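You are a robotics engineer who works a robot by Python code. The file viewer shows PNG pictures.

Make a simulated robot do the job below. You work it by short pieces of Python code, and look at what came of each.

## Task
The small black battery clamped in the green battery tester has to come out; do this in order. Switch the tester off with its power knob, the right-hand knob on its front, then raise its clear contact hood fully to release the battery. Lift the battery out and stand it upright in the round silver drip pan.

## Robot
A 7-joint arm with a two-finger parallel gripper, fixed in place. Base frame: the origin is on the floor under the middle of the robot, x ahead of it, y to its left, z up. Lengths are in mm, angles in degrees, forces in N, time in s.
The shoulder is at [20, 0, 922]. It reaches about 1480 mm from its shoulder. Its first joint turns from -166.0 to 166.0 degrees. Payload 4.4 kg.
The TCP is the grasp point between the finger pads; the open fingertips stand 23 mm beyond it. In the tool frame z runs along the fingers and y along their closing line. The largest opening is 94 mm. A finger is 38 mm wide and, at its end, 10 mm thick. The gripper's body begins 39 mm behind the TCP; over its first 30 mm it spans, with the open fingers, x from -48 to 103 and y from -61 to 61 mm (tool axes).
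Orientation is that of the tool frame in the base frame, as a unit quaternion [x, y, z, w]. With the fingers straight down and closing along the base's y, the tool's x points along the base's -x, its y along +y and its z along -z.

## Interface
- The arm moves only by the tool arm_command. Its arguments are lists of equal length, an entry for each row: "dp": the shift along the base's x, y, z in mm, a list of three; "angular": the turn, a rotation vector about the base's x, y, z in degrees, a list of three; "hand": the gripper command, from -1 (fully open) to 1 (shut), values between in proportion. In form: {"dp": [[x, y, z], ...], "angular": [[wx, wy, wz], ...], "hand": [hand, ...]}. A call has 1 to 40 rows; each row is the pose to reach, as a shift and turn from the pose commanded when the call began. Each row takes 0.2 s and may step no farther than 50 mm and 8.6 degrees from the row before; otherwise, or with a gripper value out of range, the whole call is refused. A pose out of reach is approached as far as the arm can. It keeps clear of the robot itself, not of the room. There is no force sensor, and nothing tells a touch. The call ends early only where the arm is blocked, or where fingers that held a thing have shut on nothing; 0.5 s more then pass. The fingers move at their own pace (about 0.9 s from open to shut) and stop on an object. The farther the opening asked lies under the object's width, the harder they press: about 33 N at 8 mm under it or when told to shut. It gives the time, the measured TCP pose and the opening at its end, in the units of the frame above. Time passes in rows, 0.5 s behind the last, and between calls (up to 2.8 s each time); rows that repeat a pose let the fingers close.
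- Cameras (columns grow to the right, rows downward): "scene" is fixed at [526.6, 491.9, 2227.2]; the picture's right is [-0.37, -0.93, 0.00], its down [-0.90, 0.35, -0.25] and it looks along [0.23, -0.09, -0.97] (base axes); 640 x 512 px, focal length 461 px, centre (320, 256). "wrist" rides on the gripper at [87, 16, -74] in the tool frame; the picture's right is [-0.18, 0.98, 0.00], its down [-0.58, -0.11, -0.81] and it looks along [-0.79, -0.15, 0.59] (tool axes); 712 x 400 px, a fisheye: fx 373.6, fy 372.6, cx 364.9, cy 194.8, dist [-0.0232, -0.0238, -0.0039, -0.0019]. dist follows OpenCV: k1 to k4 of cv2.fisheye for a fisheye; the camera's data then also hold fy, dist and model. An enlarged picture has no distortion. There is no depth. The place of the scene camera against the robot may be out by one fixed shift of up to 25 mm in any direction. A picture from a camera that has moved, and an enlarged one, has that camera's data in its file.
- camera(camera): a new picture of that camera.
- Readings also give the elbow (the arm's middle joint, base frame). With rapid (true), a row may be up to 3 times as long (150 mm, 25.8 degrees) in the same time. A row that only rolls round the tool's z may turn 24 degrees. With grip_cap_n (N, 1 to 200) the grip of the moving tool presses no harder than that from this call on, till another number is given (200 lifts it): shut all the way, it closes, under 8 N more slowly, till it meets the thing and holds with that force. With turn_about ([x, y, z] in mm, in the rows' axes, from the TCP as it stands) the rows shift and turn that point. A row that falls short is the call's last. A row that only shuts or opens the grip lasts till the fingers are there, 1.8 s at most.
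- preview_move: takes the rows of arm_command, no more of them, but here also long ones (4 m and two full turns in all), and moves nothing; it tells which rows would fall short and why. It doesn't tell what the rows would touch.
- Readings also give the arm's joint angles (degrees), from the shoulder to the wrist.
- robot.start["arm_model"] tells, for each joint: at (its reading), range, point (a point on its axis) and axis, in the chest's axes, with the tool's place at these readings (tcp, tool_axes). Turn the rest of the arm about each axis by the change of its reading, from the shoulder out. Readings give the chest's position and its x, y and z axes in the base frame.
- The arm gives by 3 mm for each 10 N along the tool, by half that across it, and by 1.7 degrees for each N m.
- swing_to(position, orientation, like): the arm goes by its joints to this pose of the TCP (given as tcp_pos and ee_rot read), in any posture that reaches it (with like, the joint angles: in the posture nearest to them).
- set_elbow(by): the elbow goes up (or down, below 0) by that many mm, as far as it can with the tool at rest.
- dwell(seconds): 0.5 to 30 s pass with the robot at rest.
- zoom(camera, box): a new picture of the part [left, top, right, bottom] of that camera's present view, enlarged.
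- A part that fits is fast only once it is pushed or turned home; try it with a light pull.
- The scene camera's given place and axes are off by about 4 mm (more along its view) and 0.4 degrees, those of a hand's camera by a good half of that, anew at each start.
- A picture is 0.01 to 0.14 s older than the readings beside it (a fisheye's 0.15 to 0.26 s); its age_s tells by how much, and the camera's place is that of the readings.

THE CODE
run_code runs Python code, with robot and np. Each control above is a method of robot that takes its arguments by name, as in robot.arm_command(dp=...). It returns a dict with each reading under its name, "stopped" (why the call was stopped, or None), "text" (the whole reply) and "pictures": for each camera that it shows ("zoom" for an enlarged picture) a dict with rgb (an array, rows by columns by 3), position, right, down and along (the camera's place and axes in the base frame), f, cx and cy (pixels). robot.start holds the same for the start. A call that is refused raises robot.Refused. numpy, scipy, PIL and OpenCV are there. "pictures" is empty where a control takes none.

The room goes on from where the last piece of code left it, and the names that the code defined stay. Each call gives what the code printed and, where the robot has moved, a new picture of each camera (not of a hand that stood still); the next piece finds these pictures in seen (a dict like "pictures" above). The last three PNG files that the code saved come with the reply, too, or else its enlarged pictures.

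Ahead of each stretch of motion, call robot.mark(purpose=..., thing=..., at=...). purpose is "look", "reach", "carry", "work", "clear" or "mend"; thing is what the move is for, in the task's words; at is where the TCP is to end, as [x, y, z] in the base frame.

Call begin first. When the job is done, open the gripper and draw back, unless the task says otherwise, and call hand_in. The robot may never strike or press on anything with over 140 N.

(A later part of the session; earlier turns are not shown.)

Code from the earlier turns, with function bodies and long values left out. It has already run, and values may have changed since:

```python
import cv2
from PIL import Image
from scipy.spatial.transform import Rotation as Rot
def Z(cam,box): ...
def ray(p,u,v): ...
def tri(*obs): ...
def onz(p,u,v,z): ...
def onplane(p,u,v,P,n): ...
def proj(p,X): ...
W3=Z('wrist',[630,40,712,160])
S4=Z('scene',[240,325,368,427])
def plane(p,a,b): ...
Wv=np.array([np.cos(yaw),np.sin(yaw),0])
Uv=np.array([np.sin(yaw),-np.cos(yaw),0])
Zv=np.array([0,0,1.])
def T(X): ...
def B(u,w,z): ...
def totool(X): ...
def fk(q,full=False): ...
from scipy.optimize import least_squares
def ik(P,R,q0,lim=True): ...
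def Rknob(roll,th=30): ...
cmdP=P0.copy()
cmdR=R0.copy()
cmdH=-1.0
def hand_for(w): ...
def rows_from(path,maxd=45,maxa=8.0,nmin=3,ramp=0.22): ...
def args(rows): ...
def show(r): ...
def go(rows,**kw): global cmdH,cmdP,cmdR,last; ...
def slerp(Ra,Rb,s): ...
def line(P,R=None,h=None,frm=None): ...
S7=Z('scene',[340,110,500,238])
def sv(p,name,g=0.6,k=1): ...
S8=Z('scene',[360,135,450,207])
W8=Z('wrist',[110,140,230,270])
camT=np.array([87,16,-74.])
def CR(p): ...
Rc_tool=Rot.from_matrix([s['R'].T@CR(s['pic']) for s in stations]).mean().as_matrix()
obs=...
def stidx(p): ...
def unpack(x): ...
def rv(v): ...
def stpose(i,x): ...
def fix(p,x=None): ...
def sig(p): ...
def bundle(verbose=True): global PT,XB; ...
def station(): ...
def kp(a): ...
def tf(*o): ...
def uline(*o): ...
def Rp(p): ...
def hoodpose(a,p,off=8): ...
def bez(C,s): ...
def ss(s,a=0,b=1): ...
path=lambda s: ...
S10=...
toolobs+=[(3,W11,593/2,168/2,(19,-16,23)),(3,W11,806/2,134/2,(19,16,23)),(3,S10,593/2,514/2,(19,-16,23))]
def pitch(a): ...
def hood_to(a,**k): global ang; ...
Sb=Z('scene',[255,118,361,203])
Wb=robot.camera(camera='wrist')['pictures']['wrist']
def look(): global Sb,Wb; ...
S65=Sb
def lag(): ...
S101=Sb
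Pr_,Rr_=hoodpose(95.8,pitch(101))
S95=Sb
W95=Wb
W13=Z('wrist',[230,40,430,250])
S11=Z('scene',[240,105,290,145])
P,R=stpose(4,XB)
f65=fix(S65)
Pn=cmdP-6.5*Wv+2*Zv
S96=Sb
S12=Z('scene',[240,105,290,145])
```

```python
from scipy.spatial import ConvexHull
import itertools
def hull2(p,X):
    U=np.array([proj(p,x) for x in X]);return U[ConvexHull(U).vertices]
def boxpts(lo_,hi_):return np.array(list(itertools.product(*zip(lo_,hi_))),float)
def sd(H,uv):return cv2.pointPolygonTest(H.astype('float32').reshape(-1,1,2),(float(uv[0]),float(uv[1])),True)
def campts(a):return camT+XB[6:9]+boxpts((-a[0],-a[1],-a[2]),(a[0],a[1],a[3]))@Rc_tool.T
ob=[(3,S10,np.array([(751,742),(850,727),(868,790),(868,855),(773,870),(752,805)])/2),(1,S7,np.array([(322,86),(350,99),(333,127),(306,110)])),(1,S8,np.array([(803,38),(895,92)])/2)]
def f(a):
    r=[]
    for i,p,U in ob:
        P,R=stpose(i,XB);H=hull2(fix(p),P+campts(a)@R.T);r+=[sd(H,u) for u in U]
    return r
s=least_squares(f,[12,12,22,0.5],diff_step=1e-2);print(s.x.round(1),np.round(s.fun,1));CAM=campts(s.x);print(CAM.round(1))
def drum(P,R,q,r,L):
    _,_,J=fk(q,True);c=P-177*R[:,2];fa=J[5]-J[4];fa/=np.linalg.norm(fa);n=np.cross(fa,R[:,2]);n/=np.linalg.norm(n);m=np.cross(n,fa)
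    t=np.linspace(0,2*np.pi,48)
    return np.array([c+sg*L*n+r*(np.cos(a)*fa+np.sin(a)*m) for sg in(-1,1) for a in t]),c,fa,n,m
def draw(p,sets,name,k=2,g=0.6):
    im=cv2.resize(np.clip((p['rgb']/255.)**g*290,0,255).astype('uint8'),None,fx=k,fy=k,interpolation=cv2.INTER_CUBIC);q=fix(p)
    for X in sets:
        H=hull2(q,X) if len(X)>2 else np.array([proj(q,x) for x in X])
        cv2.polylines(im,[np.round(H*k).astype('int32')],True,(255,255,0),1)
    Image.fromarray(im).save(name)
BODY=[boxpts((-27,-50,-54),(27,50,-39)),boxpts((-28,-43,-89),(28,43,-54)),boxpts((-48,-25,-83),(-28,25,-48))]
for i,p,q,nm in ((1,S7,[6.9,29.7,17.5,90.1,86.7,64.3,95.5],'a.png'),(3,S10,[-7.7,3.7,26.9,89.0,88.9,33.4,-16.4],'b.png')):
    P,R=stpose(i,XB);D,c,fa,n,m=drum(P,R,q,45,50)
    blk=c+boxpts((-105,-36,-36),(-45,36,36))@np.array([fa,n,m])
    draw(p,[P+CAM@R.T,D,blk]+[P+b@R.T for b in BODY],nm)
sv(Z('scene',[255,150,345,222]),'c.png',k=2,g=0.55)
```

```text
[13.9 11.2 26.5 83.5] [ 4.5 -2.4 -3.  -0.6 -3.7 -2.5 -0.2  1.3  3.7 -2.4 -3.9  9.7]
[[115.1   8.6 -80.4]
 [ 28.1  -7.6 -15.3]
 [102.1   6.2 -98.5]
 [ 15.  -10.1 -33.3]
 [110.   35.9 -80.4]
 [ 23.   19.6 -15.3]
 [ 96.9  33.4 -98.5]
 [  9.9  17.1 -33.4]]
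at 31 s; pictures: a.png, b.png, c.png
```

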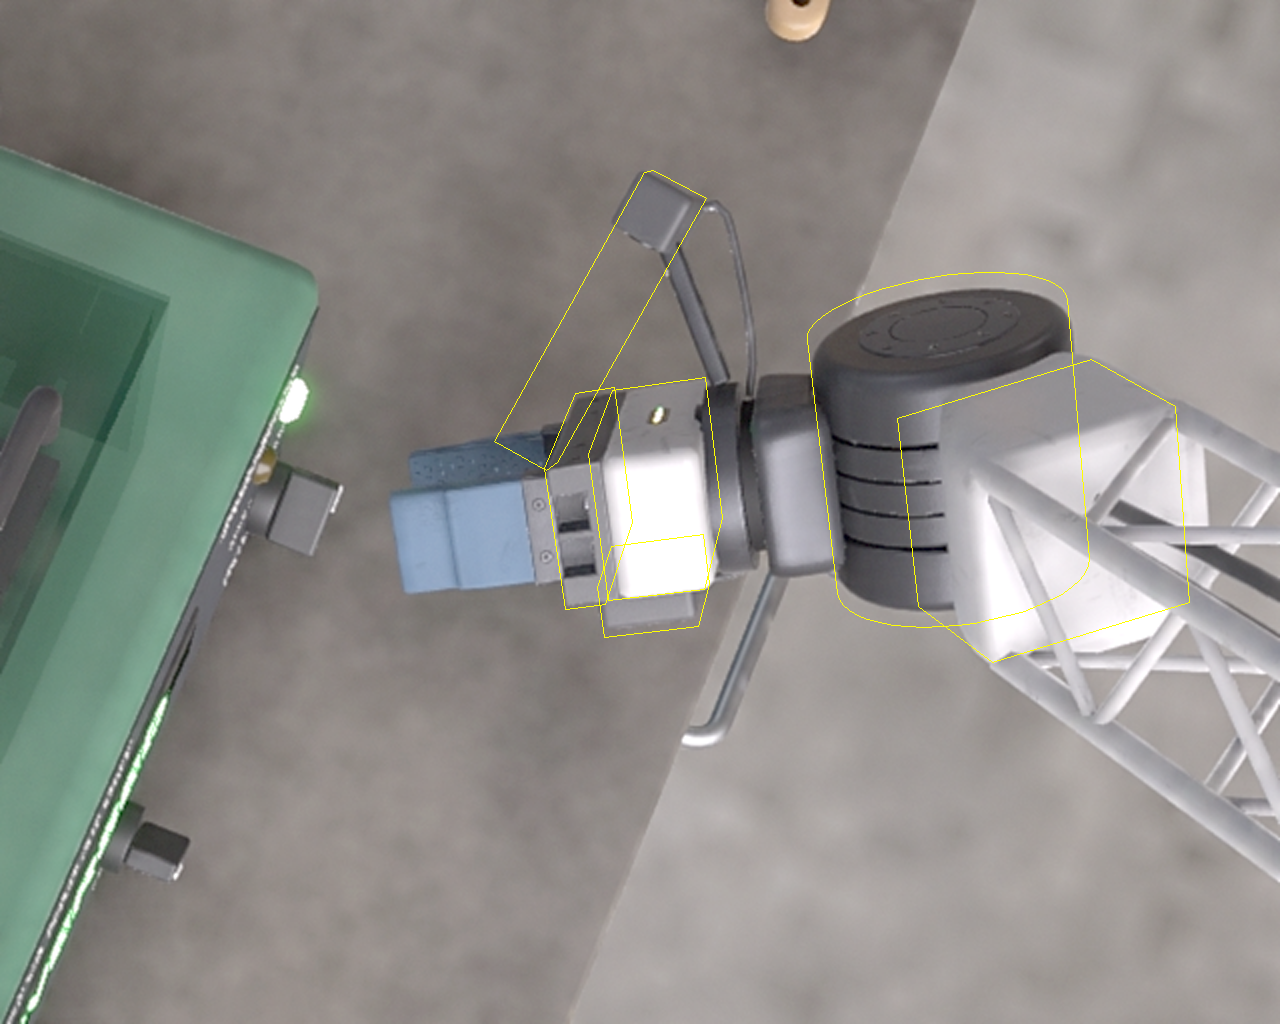

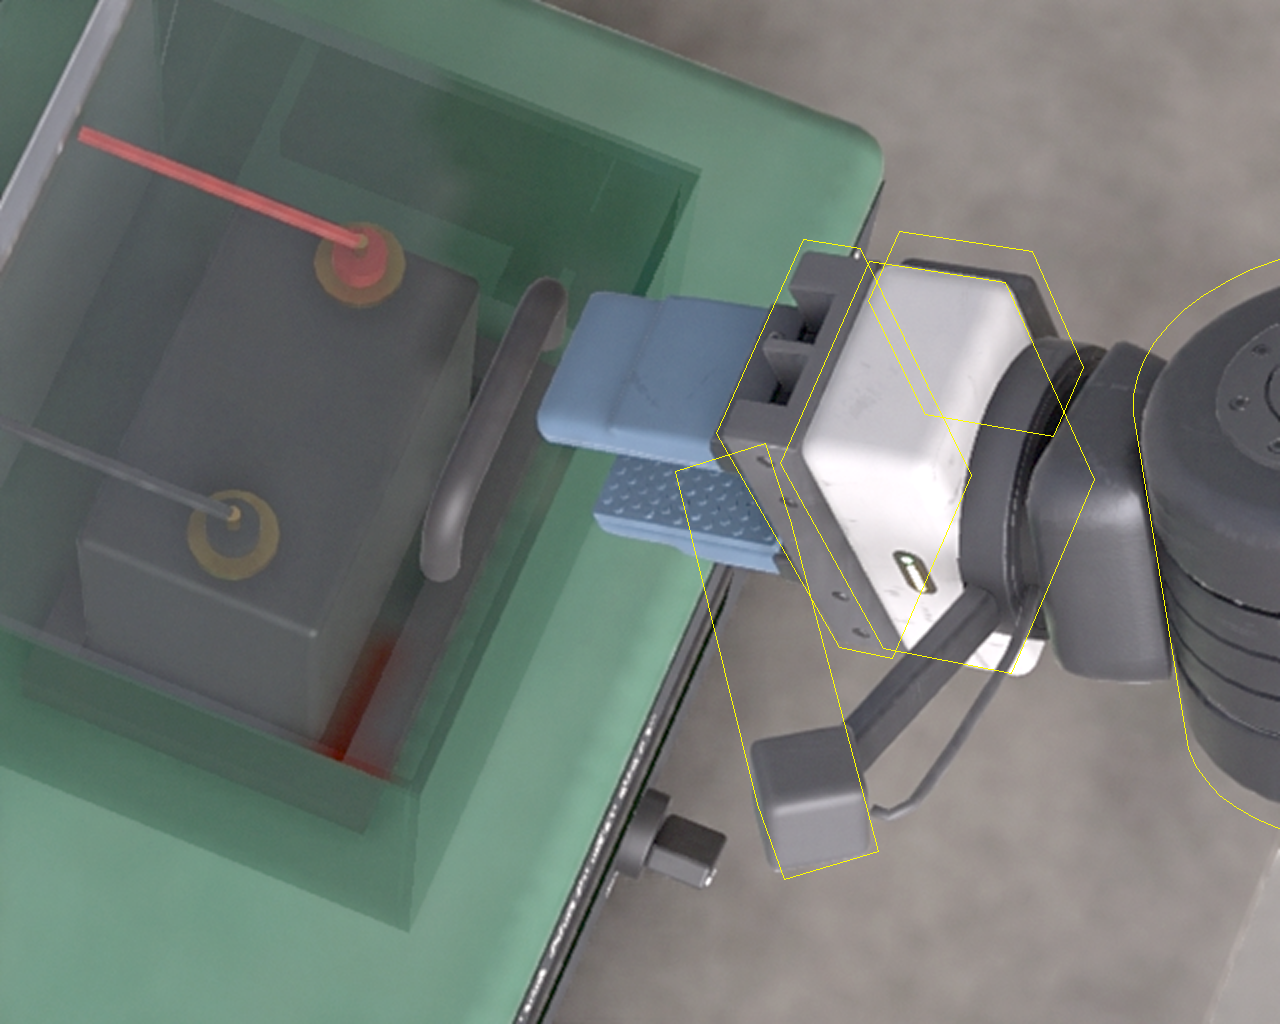

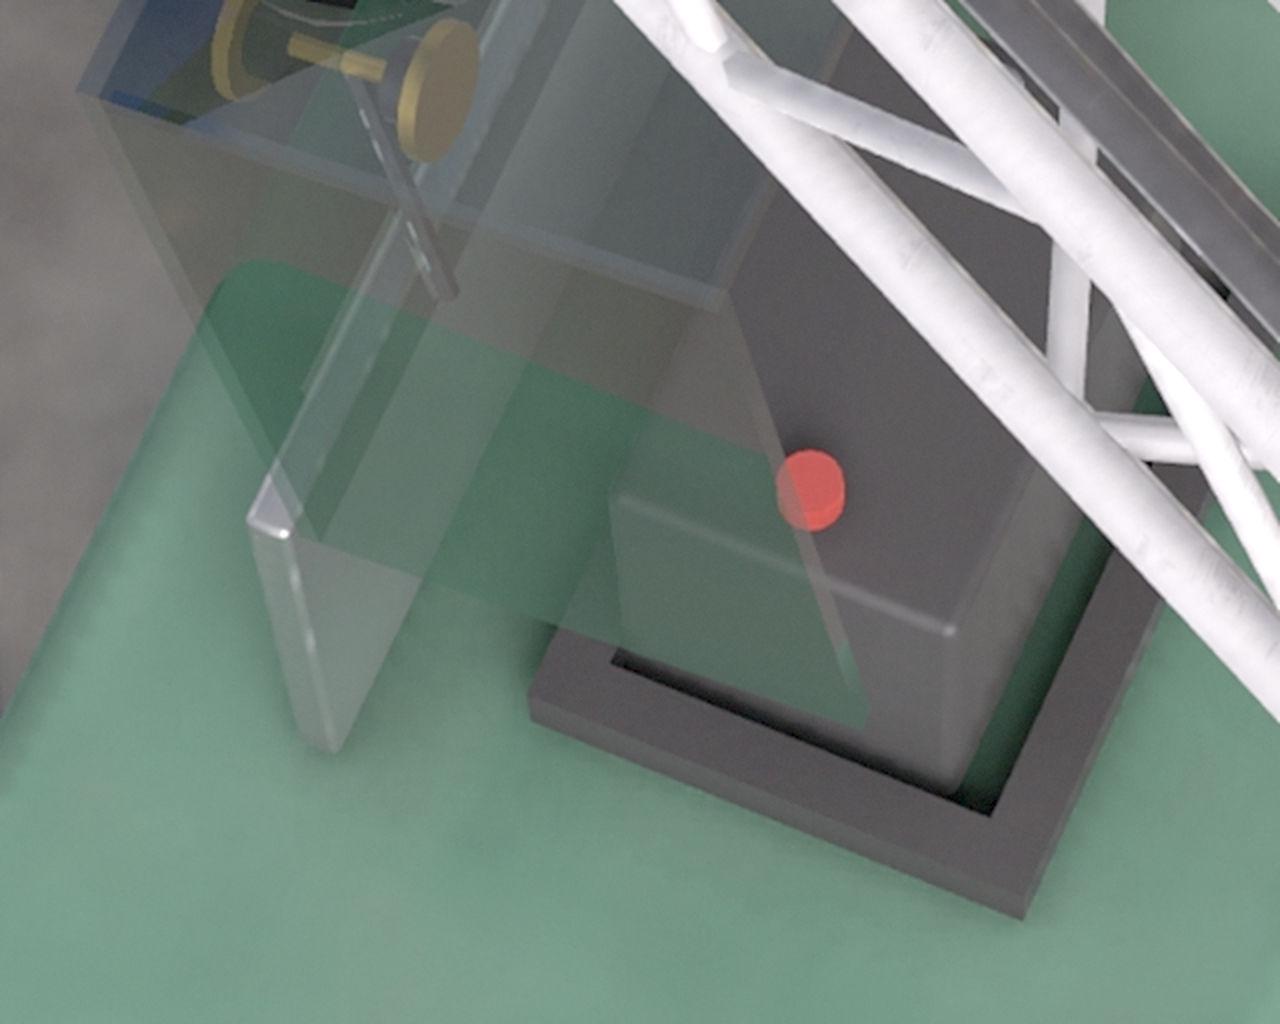

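```python
CAM=campts([13,12,26,1])
# pan: rim and floor circles from the scene and wrist views
rimS=[(310,53),(110,258),(508,255),(305,466),(165,115),(450,111),(165,406),(452,405)]
rimW=[(396,191),(433,470),(371,420),(428,330),(377,280),(432,555)]
def cfit(sets,x0):
    def f(a):
        r=[];t=np.linspace(0,2*np.pi,360);X=np.c_[a[0]+a[3]*np.cos(t),a[1]+a[3]*np.sin(t),a[2]+0*t]
        for p,U in sets:
            q=fix(p);H=np.array([proj(q,x) for x in X]);r+=[sd(H,u) for u in U]
        return r
    s=least_squares(f,x0,diff_step=1e-3,loss='soft_l1');return s.x.round(1),np.round(s.fun,1)
c0=onz(fix(S4),309,259,910)
rim,e=cfit([(S4,rimS),(W8,rimW)],[c0[0],c0[1],910,113]);print('rim',rim,T(rim[:3]),e)
for z in (846,850,854):
    Q=np.array([onz(fix(S4),*u,z) for u in [(150,256),(475,255),(315,90),(310,422)]]);print(z,Q.mean(0),np.linalg.norm(Q[0]-Q[1])/2)
    t=np.linspace(0,2*np.pi,360);print(max(proj(fix(W8),[rim[0]+97*np.cos(a),rim[1]+97*np.sin(a),z])[0] for a in t))
def surf(lo_,hi_,st=7):
    g=[np.linspace(a,b,max(2,int((b-a)/st)+1)) for a,b in zip(lo_,hi_)];X=np.array(list(itertools.product(*g)))
    return X[np.any((X==np.array(lo_))|(X==np.array(hi_)),1)]
PARTS={'rail':surf((-26,-50,-54),(26,50,-39)),'body':surf((-28,-43,-89),(28,43,-54)),'bump':surf((-48,-25,-83),(-28,25,-48)),
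 'flange':surf((-36,-36,-135),(36,36,-89)),'cam':camT+XB[6:9]+surf((-13,-12,-26),(13,12,1))@Rc_tool.T,'bracket':surf((28,-8,-110),(95,24,-82))}
def bodypts(P,R,h,q):
    g=47*(1-h)/2
    d={k:P+v@R.T for k,v in PARTS.items()}
    d['fing']=P+np.vstack([surf((-19,g,-39),(19,g+14,23)),surf((-19,-g-14,-39),(19,-g,23))])@R.T
    D,c,fa,n,m=drum(P,R,q,44,47);d['drum']=np.vstack([D[:48]*(1-s)+D[48:]*s for s in np.linspace(0,1,8)])
    d['fore']=c+surf((-420,-37,-37),(-40,37,37),12)@np.array([fa,n,m]);return d
UW=np.array([Uv,Wv,Zv])
def bdist(X,lo_,hi_):
    c=(np.array(lo_)+hi_)/2;h=(np.array(hi_)-lo_)/2;q=np.abs(X-c)-h
    return (np.linalg.norm(np.maximum(q,0),axis=1)+np.minimum(q.max(1),0)).min()
OB={'tester':((314,802,848),(688,1062,1016)),'holder':((429,861,1016),(576,967,1033)),'backwall':((406,997,1016),(598,1007,1126)),'bench':((-1500,612,800),(2000,1300,850))}
HANG=97;HH=np.array([996,1126.])
def clear(P,R,h,q,extra=None):
    out=[];d=bodypts(P,R,h,q)
    if extra is not None:d['batt']=P+extra@R.T
    for k,X in d.items():
        Y=X@UW.T
        for n,b in OB.items():out.append((round(bdist(Y,*b),1),k,n))
        t=np.radians(-HANG);a=Y[:,1]-HH[0];b=Y[:,2]-HH[1];H=np.c_[Y[:,0],a*np.cos(t)+b*np.sin(t),-a*np.sin(t)+b*np.cos(t)]
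        for n,bx in {'sideL':((406,-157,-110),(410,0,0)),'sideR':((594,-157,-110),(598,0,0)),'roof':((406,-157,-110),(598,-153,0)),'top':((406,-157,-4),(598,0,0))}.items():out.append((round(bdist(H,*bx),1),k,n))
        r=np.hypot(X[:,0]-rim[0],X[:,1]-rim[1]);s=np.clip((X[:,2]-850)/(rim[2]-850),0,1)
        out.append((round(np.hypot(r-(95+(rim[3]-95)*s),X[:,2]-(850+(rim[2]-850)*s)).min(),1),k,'pan'))
    return [(float(a),b,c) for a,b,c in sorted(out)[:3]]
def Rside(p,roll=0):
    t=np.radians(p);z=Uv*np.cos(t)-Zv*np.sin(t);y=-Wv;return np.c_[np.cross(y,z),y,z]@Rot.from_euler('z',roll,degrees=True).as_matrix()
def check(rows,q=None,extra=None):
    q=np.array(last['joint angles']) if q is None else q
    for P,R,h in rows:
        q,e=ik(P,R,q);print(T(P),q.round(0),round(e,1),clear(P,R,h,q,extra))
    return q
from scipy.interpolate import BSpline
def spl(C,k=3):
    C=np.array(C,float);n=len(C);k=min(k,n-1);return BSpline(np.r_[[0]*k,np.linspace(0,1,n-k+1),[1]*k],C,k)
Pa=cmdP.copy();Ra=cmdR.copy();ha=cmdH
PA=B(358,919,1150)
sp=spl([Pa,Pa+45*Zv,Pa+90*Zv,B(420,990,1365),B(325,930,1340),B(335,919,1220),PA])
dR=Ra@Rside(90,180).T
path=lambda s:(sp(s),slerp(dR,np.eye(3),s)@Rside(90-88*ss(s,0.3,1.0),180*(1-ss(s,0.12,0.98))),ha+(-1-ha)*ss(s,0.3,0.8))
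rows=rows_from(path);print(len(rows))
q=check(rows+[(B(u,919,z),Rside(2),-1) for u,z in ((380,1090),(405,1074),(464,1074),(464,1099))])
print(robot.preview_move(**args(rows))['text'])
```

```text
rim [534.8 531.9 907.7 110.5] [  4.7 754.3 907.7] [-0.   0.9  1.2  0.6 -2.  -0.4 -0.9 -1.3  0.5  0.7  0.3  0.   1.2  0.4]
846 [535.425 532.1   846.   ] 94.04962785678633
602.597764221937
850 [535.375 532.    850.   ] 93.71566037754846
591.9646137919004
854 [535.325 531.85  854.   ] 93.46453872993759
581.2483447379151
32
[ 502.7 1041.2 1275.4] [-20.  47.  -4.  43.   0.  93.  65.] 0.0 [(3.4, 'fing', 'roof'), (3.4, 'fing', 'top'), (29.1, 'rail', 'roof')]
[ 502.6 1041.2 1292.2] [-20.  48.  -4.  41.   0.  95.  65.] 0.0 [(3.7, 'fing', 'top'), (3.8, 'fing', 'roof'), (45.7, 'rail', 'roof')]
[ 501.2 1040.3 1320. ] [-20.  49.  -6.  37.   0.  99.  65.] 0.0 [(15.2, 'fing', 'roof'), (15.2, 'fing', 'top'), (73.2, 'rail', 'roof')]
[ 494.1 1035.9 1343.4] [-20.  50.  -6.  36.   0. 101.  59.] 0.0 [(37.7, 'fing', 'roof'), (38.0, 'fing', 'top'), (77.2, 'fing', 'sideL')]
[ 486.  1030.9 1351.7] [-20.  49.  -6.  37.   0. 101.  51.] 0.0 [(45.1, 'fing', 'roof'), (46.3, 'fing', 'top'), (75.3, 'fing', 'sideL')]
[ 477.5 1025.6 1356.2] [-21.  47.  -6.  39.   0. 100.  44.] 0.0 [(48.7, 'fing', 'roof'), (50.8, 'fing', 'top'), (70.0, 'fing', 'sideL')]
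[ 468.7 1020.2 1358.9] [-21.  45.  -6.  41.  -1.  98.  36.] 0.0 [(50.4, 'fing', 'roof'), (53.5, 'fing', 'top'), (64.0, 'fing', 'sideL')]
[ 460.  1014.8 1360.4] [-22.  43.  -5.  44.  -2.  97.  29.] 0.0 [(51.2, 'fing', 'roof'), (54.1, 'fing', 'top'), (58.6, 'fing', 'sideL')]
[ 451.4 1009.4 1361.2] [-22.  42.  -5.  46.  -5.  95.  21.] 0.0 [(51.8, 'fing', 'roof'), (53.3, 'fing', 'top'), (54.4, 'fing', 'sideL')]
[ 442.9 1004.1 1361.5] [-23.  40.  -4.  49.  -7.  92.  15.] 0.0 [(50.8, 'fing', 'roof'), (50.8, 'fing', 'sideL'), (51.9, 'fing', 'top')]
[ 434.5  998.9 1361.3] [-24.  38.  -3.  51. -10.  90.   8.] 0.0 [(47.7, 'fing', 'roof'), (47.7, 'fing', 'sideL'), (50.6, 'fing', 'top')]
[ 426.1  993.7 1360.8] [-25.  36.  -3.  54. -13.  88.   2.] 0.0 [(45.3, 'fing', 'roof'), (45.3, 'fing', 'sideL'), (49.1, 'fing', 'top')]
[ 417.9  988.5 1360. ] [-25.  34.  -2.  56. -16.  86.  -4.] 0.0 [(43.3, 'fing', 'roof'), (43.3, 'fing', 'sideL'), (47.7, 'fing', 'top')]
[ 409.8  983.4 1358.9] [-26.  33.  -2.  58. -20.  84.  -9.] 0.0 [(41.9, 'fing', 'roof'), (41.9, 'fing', 'sideL'), (47.5, 'fing', 'top')]
[ 401.8  978.4 1357.6] [-27.  31.  -1.  61. -24.  82. -15.] 0.0 [(41.2, 'fing', 'roof'), (41.2, 'fing', 'sideL'), (48.9, 'fing', 'top')]
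[ 393.9  973.4 1355.8] [-28.  30.  -1.  63. -28.  80. -19.] 0.0 [(41.2, 'fing', 'roof'), (41.2, 'fing', 'sideL'), (52.4, 'fing', 'top')]
[ 386.3  968.5 1353.5] [-29.  29.  -0.  65. -32.  78. -24.] 0.0 [(41.6, 'fing', 'roof'), (41.6, 'fing', 'sideL'), (58.5, 'fing', 'top')]
[ 378.9  963.6 1350.7] [-30.  28.   0.  67. -36.  77. -28.] 0.0 [(42.4, 'fing', 'roof'), (42.4, 'fing', 'sideL'), (66.2, 'fing', 'top')]
[ 371.8  958.9 1347.2] [-31.  26.   1.  69. -41.  76. -33.] 0.0 [(43.2, 'fing', 'roof'), (43.2, 'fing', 'sideL'), (66.7, 'fing', 'top')]
[ 365.   954.2 1342.8] [-32.  25.   2.  71. -46.  75. -36.] 0.0 [(44.0, 'fing', 'roof'), (44.0, 'fing', 'sideL'), (64.3, 'fing', 'top')]
[ 358.6  949.6 1337.4] [-33.  24.   2.  73. -51.  74. -40.] 0.0 [(44.6, 'fing', 'roof'), (44.6, 'fing', 'sideL'), (61.5, 'fing', 'top')]
[ 352.7  945.1 1330.8] [-33.  24.   3.  75. -56.  74. -43.] 0.0 [(45.5, 'fing', 'roof'), (45.5, 'fing', 'sideL'), (58.6, 'fing', 'top')]
[ 347.3  940.8 1322.7] [-34.  23.   4.  77. -61.  74. -46.] 0.0 [(47.3, 'fing', 'roof'), (47.3, 'fing', 'sideL'), (55.1, 'fing', 'top')]
[ 342.8  936.7 1312.7] [-35.  22.   4.  79. -66.  74. -49.] 0.0 [(45.8, 'fing', 'roof'), (45.8, 'fing', 'sideL'), (50.6, 'fing', 'top')]
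[ 339.2  932.8 1300.2] [-35.  22.   5.  81. -71.  74. -52.] 0.0 [(44.0, 'fing', 'roof'), (44.0, 'fing', 'sideL'), (48.0, 'fing', 'top')]
[ 336.8  929.1 1284.4] [-36.  22.   6.  83. -76.  75. -55.] 0.0 [(42.0, 'fing', 'roof'), (42.0, 'fing', 'sideL'), (49.4, 'fing', 'top')]
[ 336.1  925.6 1264. ] [-36.  22.   7.  85. -82.  76. -57.] 0.0 [(40.7, 'fing', 'roof'), (40.7, 'fing', 'sideL'), (50.6, 'fing', 'top')]
[ 338.1  922.3 1235.3] [-36.  22.   8.  86. -87.  78. -58.] 0.0 [(41.7, 'fing', 'sideL'), (48.7, 'fing', 'roof'), (49.5, 'fing', 'top')]
[ 344.6  920.  1198.3] [-36.  23.  10.  88. -92.  80. -58.] 0.0 [(37.1, 'fing', 'sideL'), (43.1, 'fing', 'top'), (68.1, 'fing', 'backwall')]
[ 351.5  919.2 1171.3] [-35.  24.  11.  89. -94.  80. -57.] 0.0 [(30.8, 'fing', 'sideL'), (35.6, 'fing', 'top'), (44.4, 'fing', 'backwall')]
[ 356.3  919.  1155.3] [-35.  25.  11.  89. -94.  80. -55.] 0.0 [(26.1, 'fing', 'sideL'), (30.3, 'fing', 'top'), (33.6, 'fing', 'backwall')]
[ 358.  919. 1150.] [-35.  25.  11.  89. -94.  80. -55.] 0.0 [(24.4, 'fing', 'sideL'), (28.5, 'fing', 'top'), (31.1, 'fing', 'backwall')]
[ 380.  919. 1090.] [-33.  27.  13.  89. -96.  80. -51.] 0.0 [(17.2, 'fing', 'backwall'), (19.8, 'fing', 'sideL'), (22.0, 'fing', 'top')]
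[ 405.  919. 1074.] [-32.  28.  13.  88. -97.  79. -50.] 0.0 [(11.7, 'bump', 'tester'), (17.0, 'fing', 'backwall'), (21.3, 'fing', 'holder')]
[ 464.  919. 1074.] [-28.  29.  13.  87. -99.  76. -50.] 0.0 [(2.2, 'cam', 'sideL'), (5.3, 'drum', 'tester'), (11.7, 'bump', 'tester')]
[ 464.  919. 1099.] [-28.  28.  12.  87. -99.  75. -52.] 0.0 [(1.6, 'body', 'sideL'), (2.2, 'cam', 'sideL'), (2.6, 'rail', 'sideL')]
every row is in reach
at 31 s; pictures: scene, wrist
```

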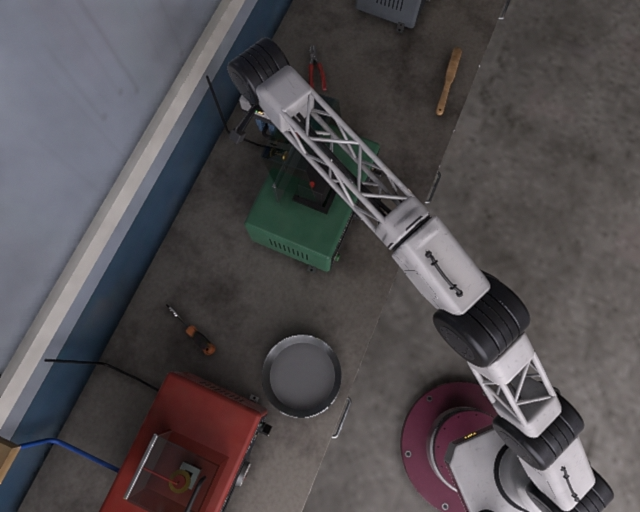

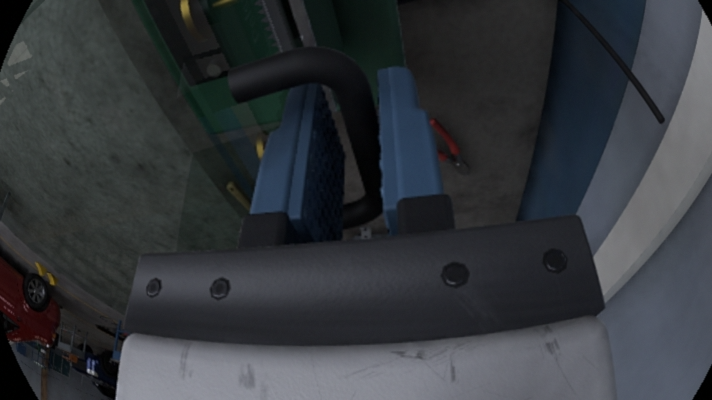

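```python
sp=spl([Pa,Pa+45*Zv+2.5*Wv,Pa+85*Zv,B(420,990,1360),B(328,930,1335),B(335,919,1220),PA])
rows=rows_from(path,maxa=8.3)
robot.mark(purpose='reach',thing='small black battery',at=B(463,919,1074).tolist())
go(rows)
W14=station();sv(W14,'a.png',k=2)
S13=Z('scene',[262,88,422,216]);sv(S13,'b.png',k=2)
W15=Z('wrist',[240,10,480,230]);sv(W15,'c.png',k=1.5)
```

```text
stopped None t 37.3 tcp [902.5, 400.0, 1151.1] uwz [ 358.5  919.8 1151.1] cmd [ 358.  919. 1150.] rot err [ 0.04  0.18 -0.02] grip 92.0 q [-34.8, 25.6, 9.7, 89.8, -94.3, 80.3, -54.9] elbow [330.0, 218.6, 1477.3]
at 37 s; pictures: scene, wrist, a.png, b.png, c.png
```

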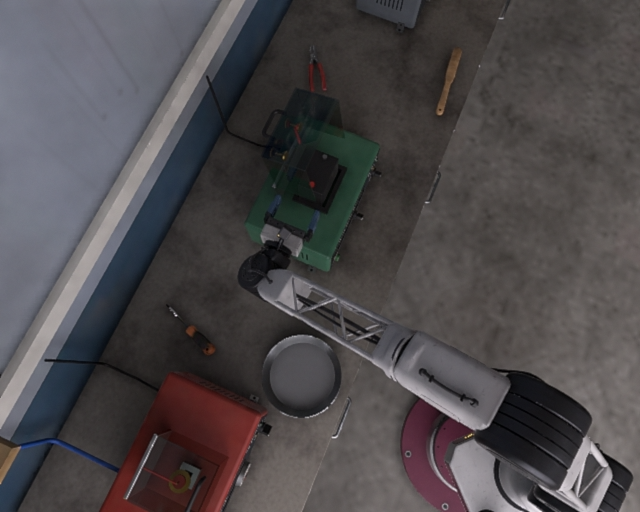

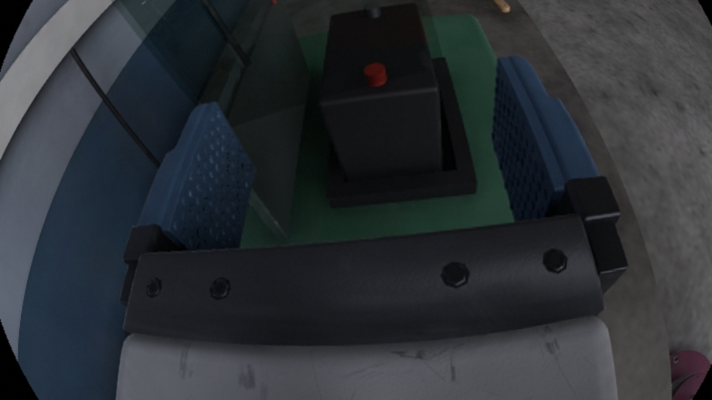

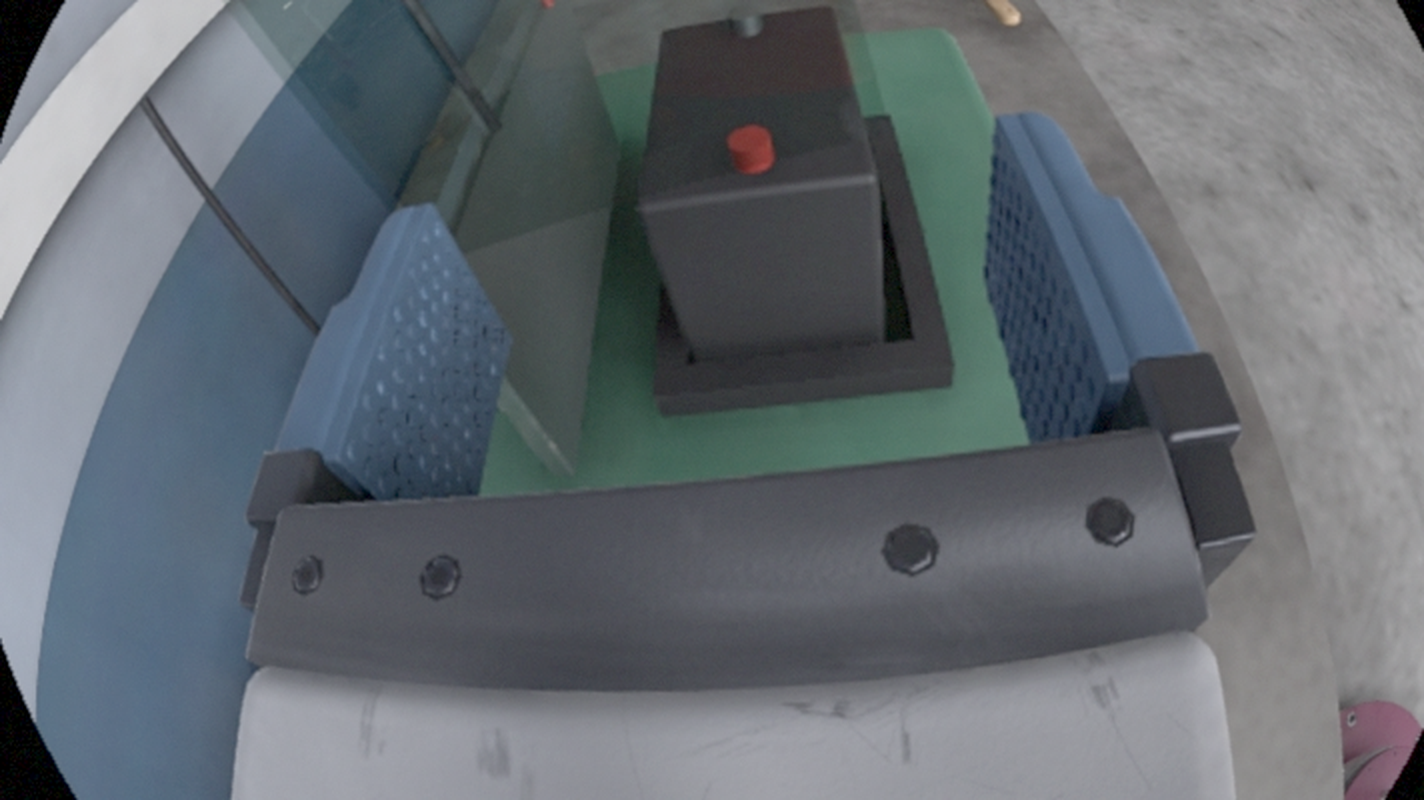

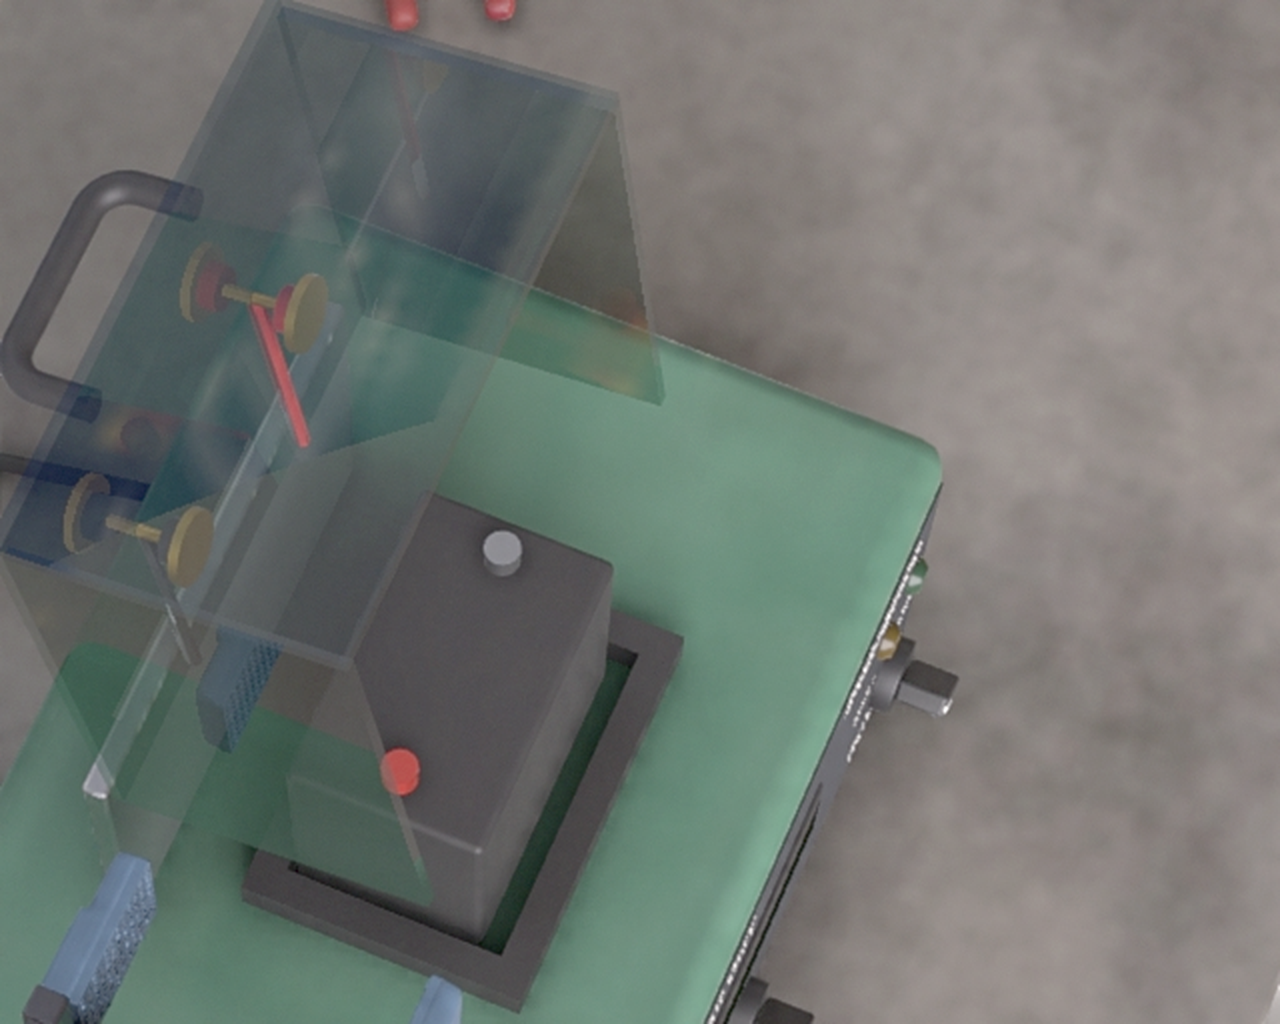

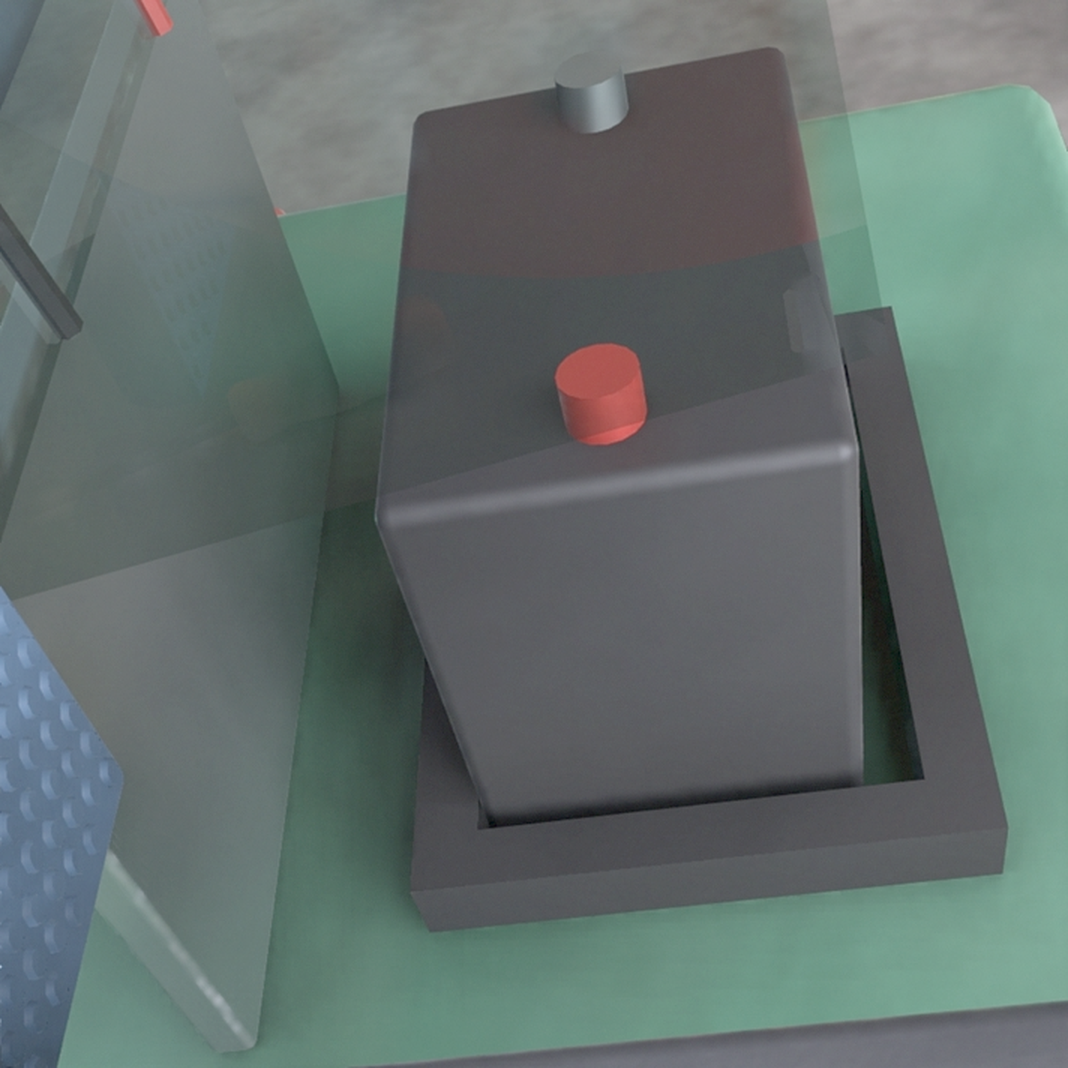

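```python
def w15(u,v):return (W15,u/1.5,v/1.5)
def s13(u,v):return (S13,u/2,v/2)
obs['termR']=[w15(598,373),s13(400,767)]
obs['termG']=[w15(589,72),s13(502,550),(W95,410/2,149/2)]
obs['hFL']=[w15(1008,826),s13(521,993)]
obs['hFLb']=[w15(1002,872),s13(520,1011)]
obs['hBL']=[w15(411,891),s13(243,880)]
obs['hBLb']=[w15(431,931),s13(244,899)]
obs['hFR']=[w15(891,307),s13(684,637),(W3,163,381)]
obs['hin']=[w15(924,778),s13(500,953)]
obs['bFL']=[w15(848,452),s13(480,848)]
obs['bBL']=[w15(388,518),s13(292,772)]
obs['bFR']=[w15(778,49),s13(611,566)]
obs['wallb']=[w15(257,1047),(S95,(1072-720)/1.8,813/1.8)]
obs['brush'].append((W14,1011/2,13/2))
toolobs+=[(5,W14,434/2,205/2,(19,-46,23)),(5,W14,996/2,118/2,(19,46,23)),(5,S13,149/2,862/2,(19,-46,23)),(5,S13,438/2,978/2,(19,46,23))]
bundle()
print('side wall lower edge',[T(onplane(fix(W15),u/1.5,v/1.5,B(407,0,0),Uv)) for u,v in [(12,600),(385,495),(820,373),(886,352),(830,10)]])
print('scene',[T(onplane(fix(S13),u/2,v/2,B(406,0,0),Uv)) for u,v in [(429,902),(115,800),(348,668)]])
print('corner',tf(w15(886,352),s13(429,900)))
print('batt sides',[T(onplane(fix(W15),u/1.5,v/1.5,B(T(PT['bFL'])[0]+1,0,0),Uv)) for u,v in [(376,520),(494,820),(859,470),(862,780)]])
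```

```text
cost 26.7 scene [-3.42 -8.84 -6.3  -0.03  0.03 -0.04] wrist [-2.03  1.15  0.28 -0.07 -0.01 -0.13] b 1.18
[[-0.42  0.69  0.16 -0.02  0.05  0.01]
 [-0.63 -1.76  0.06 -0.08  0.03 -0.05]
 [-0.41  0.16  0.85 -0.04 -0.   -0.13]
 [ 0.59  0.79  0.92  0.04  0.07 -0.2 ]
 [ 0.18  0.09 -0.99  0.03  0.06 -0.13]
 [-0.37  0.4   0.44  0.02  0.04  0.1 ]]
led [662.  799.7 968.5] [0.1, 0.1]
amber [633.3 798.1 967.9] [0.2, 0.3, 0.2]
start [355.1 791.7 911.4] [1.2, 1.1, 1.7]
red [ 543.7  912.6 1124.2] [0.5, 0.5]
redend [ 544.5  993.3 1126.9] [0.1, 0.6, 0.7]
hoodR [ 596.3 1001.9 1126.2] [0.3, 0.3]
hoodL [ 407.  1002.3 1126.5] [1.5, 1.5]
hoodfrontL [ 407.5  838.3 1023. ] [0.3, 0.3]
knobmark [654.2 772.6 922.4] [0.2, 0.4, 0.2, 0.6, 0.3]
dispBR [565.5 799.2 944.5] [0.8, 0.8]
dispTR [565.3 799.1 971.7] [1.1, 1.6, 1.7]
Pfoot [622.5 802.4 877.9] [0.0, 0.1, 0.1]
Rfoot [669.5 801.7 878.5] [0.2, 0.1, 0.2]
Pels [591.  802.5 986.5] [0.3, 0.2, 0.3]
brush [948.9 681.6 888.4] [1.3, 2.0, 3.1]
Ftop [633.2 802.7 935.8] [0.0, 0.1, 0.1]
Ffoot [629.  802.2 928.5] [0.2, 0.1, 0.2]
hoodfrontR [ 595.9  840.4 1020. ] [1.0, 0.5, 1.3]
termR [ 461.3  918.5 1110. ] [0.1, 0.1]
termG [ 544.3  918.1 1110.3] [0.5, 0.6, 0.5]
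hFL [ 431.8  861.6 1029.5] [0.8, 0.8]
hFLb [ 430.8  861.8 1016.7] [0.1, 0.1]
hBL [ 433.7  967.2 1026.6] [0.0, 0.0]
hBLb [ 430.6  965.8 1017.3] [0.2, 0.2]
hFR [ 579.   861.  1027.7] [3.1, 2.0, 4.4]
hin [ 442.2  874.1 1031.8] [0.3, 0.3]
bFL [ 449.7  885.1 1099.2] [0.3, 0.3]
bBL [ 449.9  951.8 1099.4] [0.4, 0.4]
bFR [ 558.1  884.7 1101. ] [0.1, 0.1]
wallb [ 408.6  996.8 1018.8] [0.3, 0.3]
side wall lower edge [array([ 407. ,  984.4, 1132.1]), array([ 407.,  938., 1139.]), array([ 407. ,  891.9, 1145.8]), array([ 407. ,  885.6, 1147. ]), array([ 407. ,  890. , 1179.5])]
scene [array([ 406. ,  884.1, 1156.6]), array([ 406. ,  992.4, 1134.3]), array([ 406. ,  906.4, 1306.3])]
corner (array([ 410.5,  885.7, 1144.6]), [0.6, 0.6])
batt sides [array([ 450.7,  953.8, 1098.7]), array([ 450.7,  952.9, 1022.7]), array([ 450.7,  883.4, 1094.7]), array([ 450.7,  883.7, 1021.9])]
at 37 s; pictures: none, as the robot has not moved
```

```python
OB['holder']=((431,861,1017),(577,967,1029.5));OB['tester']=((315,802,848),(688,1062,1017));HH=np.array([994,1130.]);HANG=98
Pa=cmdP.copy();Ra=cmdR.copy()
PG=B(465,918.4,1076);RG=Rside(1)
sp=spl([Pa,B(362,918.6,1110),B(385,918.4,1078),B(425,918.4,1076),PG])
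rows=rows_from(lambda s:(sp(s),slerp(Ra,RG,s),-1.0),maxd=22)
check(rows)
robot.mark(purpose='reach',thing='small black battery',at=PG.tolist())
go(rows)
W16=station();sv(W16,'a.png',k=2)
S14=Z('scene',[240,150,380,262]);sv(S14,'b.png',k=2)
```

```text
[ 358.3  919.  1147.3] [-35.  26.  10.  90. -94.  80. -55.] 0.0 [(24.1, 'fing', 'sideL'), (27.3, 'fing', 'top'), (30.6, 'fing', 'backwall')]
[ 359.3  918.9 1139.3] [-35.  26.  10.  90. -95.  80. -54.] 0.0 [(23.0, 'fing', 'sideL'), (26.1, 'fing', 'top'), (29.5, 'fing', 'backwall')]
[ 361.9  918.8 1126. ] [-35.  26.  10.  90. -95.  80. -53.] 0.0 [(20.5, 'fing', 'sideL'), (23.4, 'fing', 'top'), (27.3, 'fing', 'backwall')]
[ 368.1  918.6 1108.2] [-34.  27.  11.  90. -95.  80. -52.] 0.0 [(15.4, 'fing', 'sideL'), (18.2, 'fing', 'top'), (22.5, 'fing', 'backwall')]
[ 381.1  918.5 1090.9] [-33.  28.  11.  90. -96.  80. -50.] 0.0 [(17.6, 'fing', 'backwall'), (22.6, 'fing', 'sideL'), (23.8, 'fing', 'top')]
[ 400.4  918.4 1080.9] [-32.  29.  12.  90. -97.  79. -50.] 0.0 [(17.1, 'bump', 'tester'), (17.6, 'fing', 'backwall'), (30.4, 'flange', 'tester')]
[ 421.8  918.4 1077.2] [-31.  29.  12.  89. -98.  78. -50.] 0.0 [(13.2, 'bump', 'tester'), (17.6, 'fing', 'backwall'), (26.1, 'flange', 'tester')]
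[ 440.7  918.4 1076.2] [-30.  30.  11.  88. -99.  77. -50.] 0.0 [(12.2, 'bump', 'tester'), (17.6, 'fing', 'backwall'), (18.6, 'drum', 'tester')]
[ 454.2  918.4 1076. ] [ -29.   30.   11.   88. -100.   77.  -50.] 0.0 [(9.2, 'drum', 'tester'), (11.9, 'bump', 'tester'), (13.6, 'cam', 'sideL')]
[ 462.3  918.4 1076. ] [ -29.   30.   11.   88. -100.   76.  -50.] 0.0 [(5.3, 'drum', 'tester'), (5.6, 'cam', 'sideL'), (11.9, 'bump', 'tester')]
[ 465.   918.4 1076. ] [ -28.   30.   11.   88. -100.   76.  -50.] 0.0 [(2.9, 'cam', 'sideL'), (3.4, 'drum', 'tester'), (11.8, 'bump', 'tester')]
stopped None t 39.8 tcp [977.2, 325.2, 1077.6] uwz [ 464.2  919.3 1077.6] cmd [ 465.   918.4 1076. ] rot err [0.3  0.02 0.05] grip 92.0 q [-28.4, 29.9, 11.9, 87.3, -99.8, 76.3, -49.7] elbow [399.4, 207.0, 1433.4]
at 40 s; pictures: scene, wrist, a.png, b.png
```

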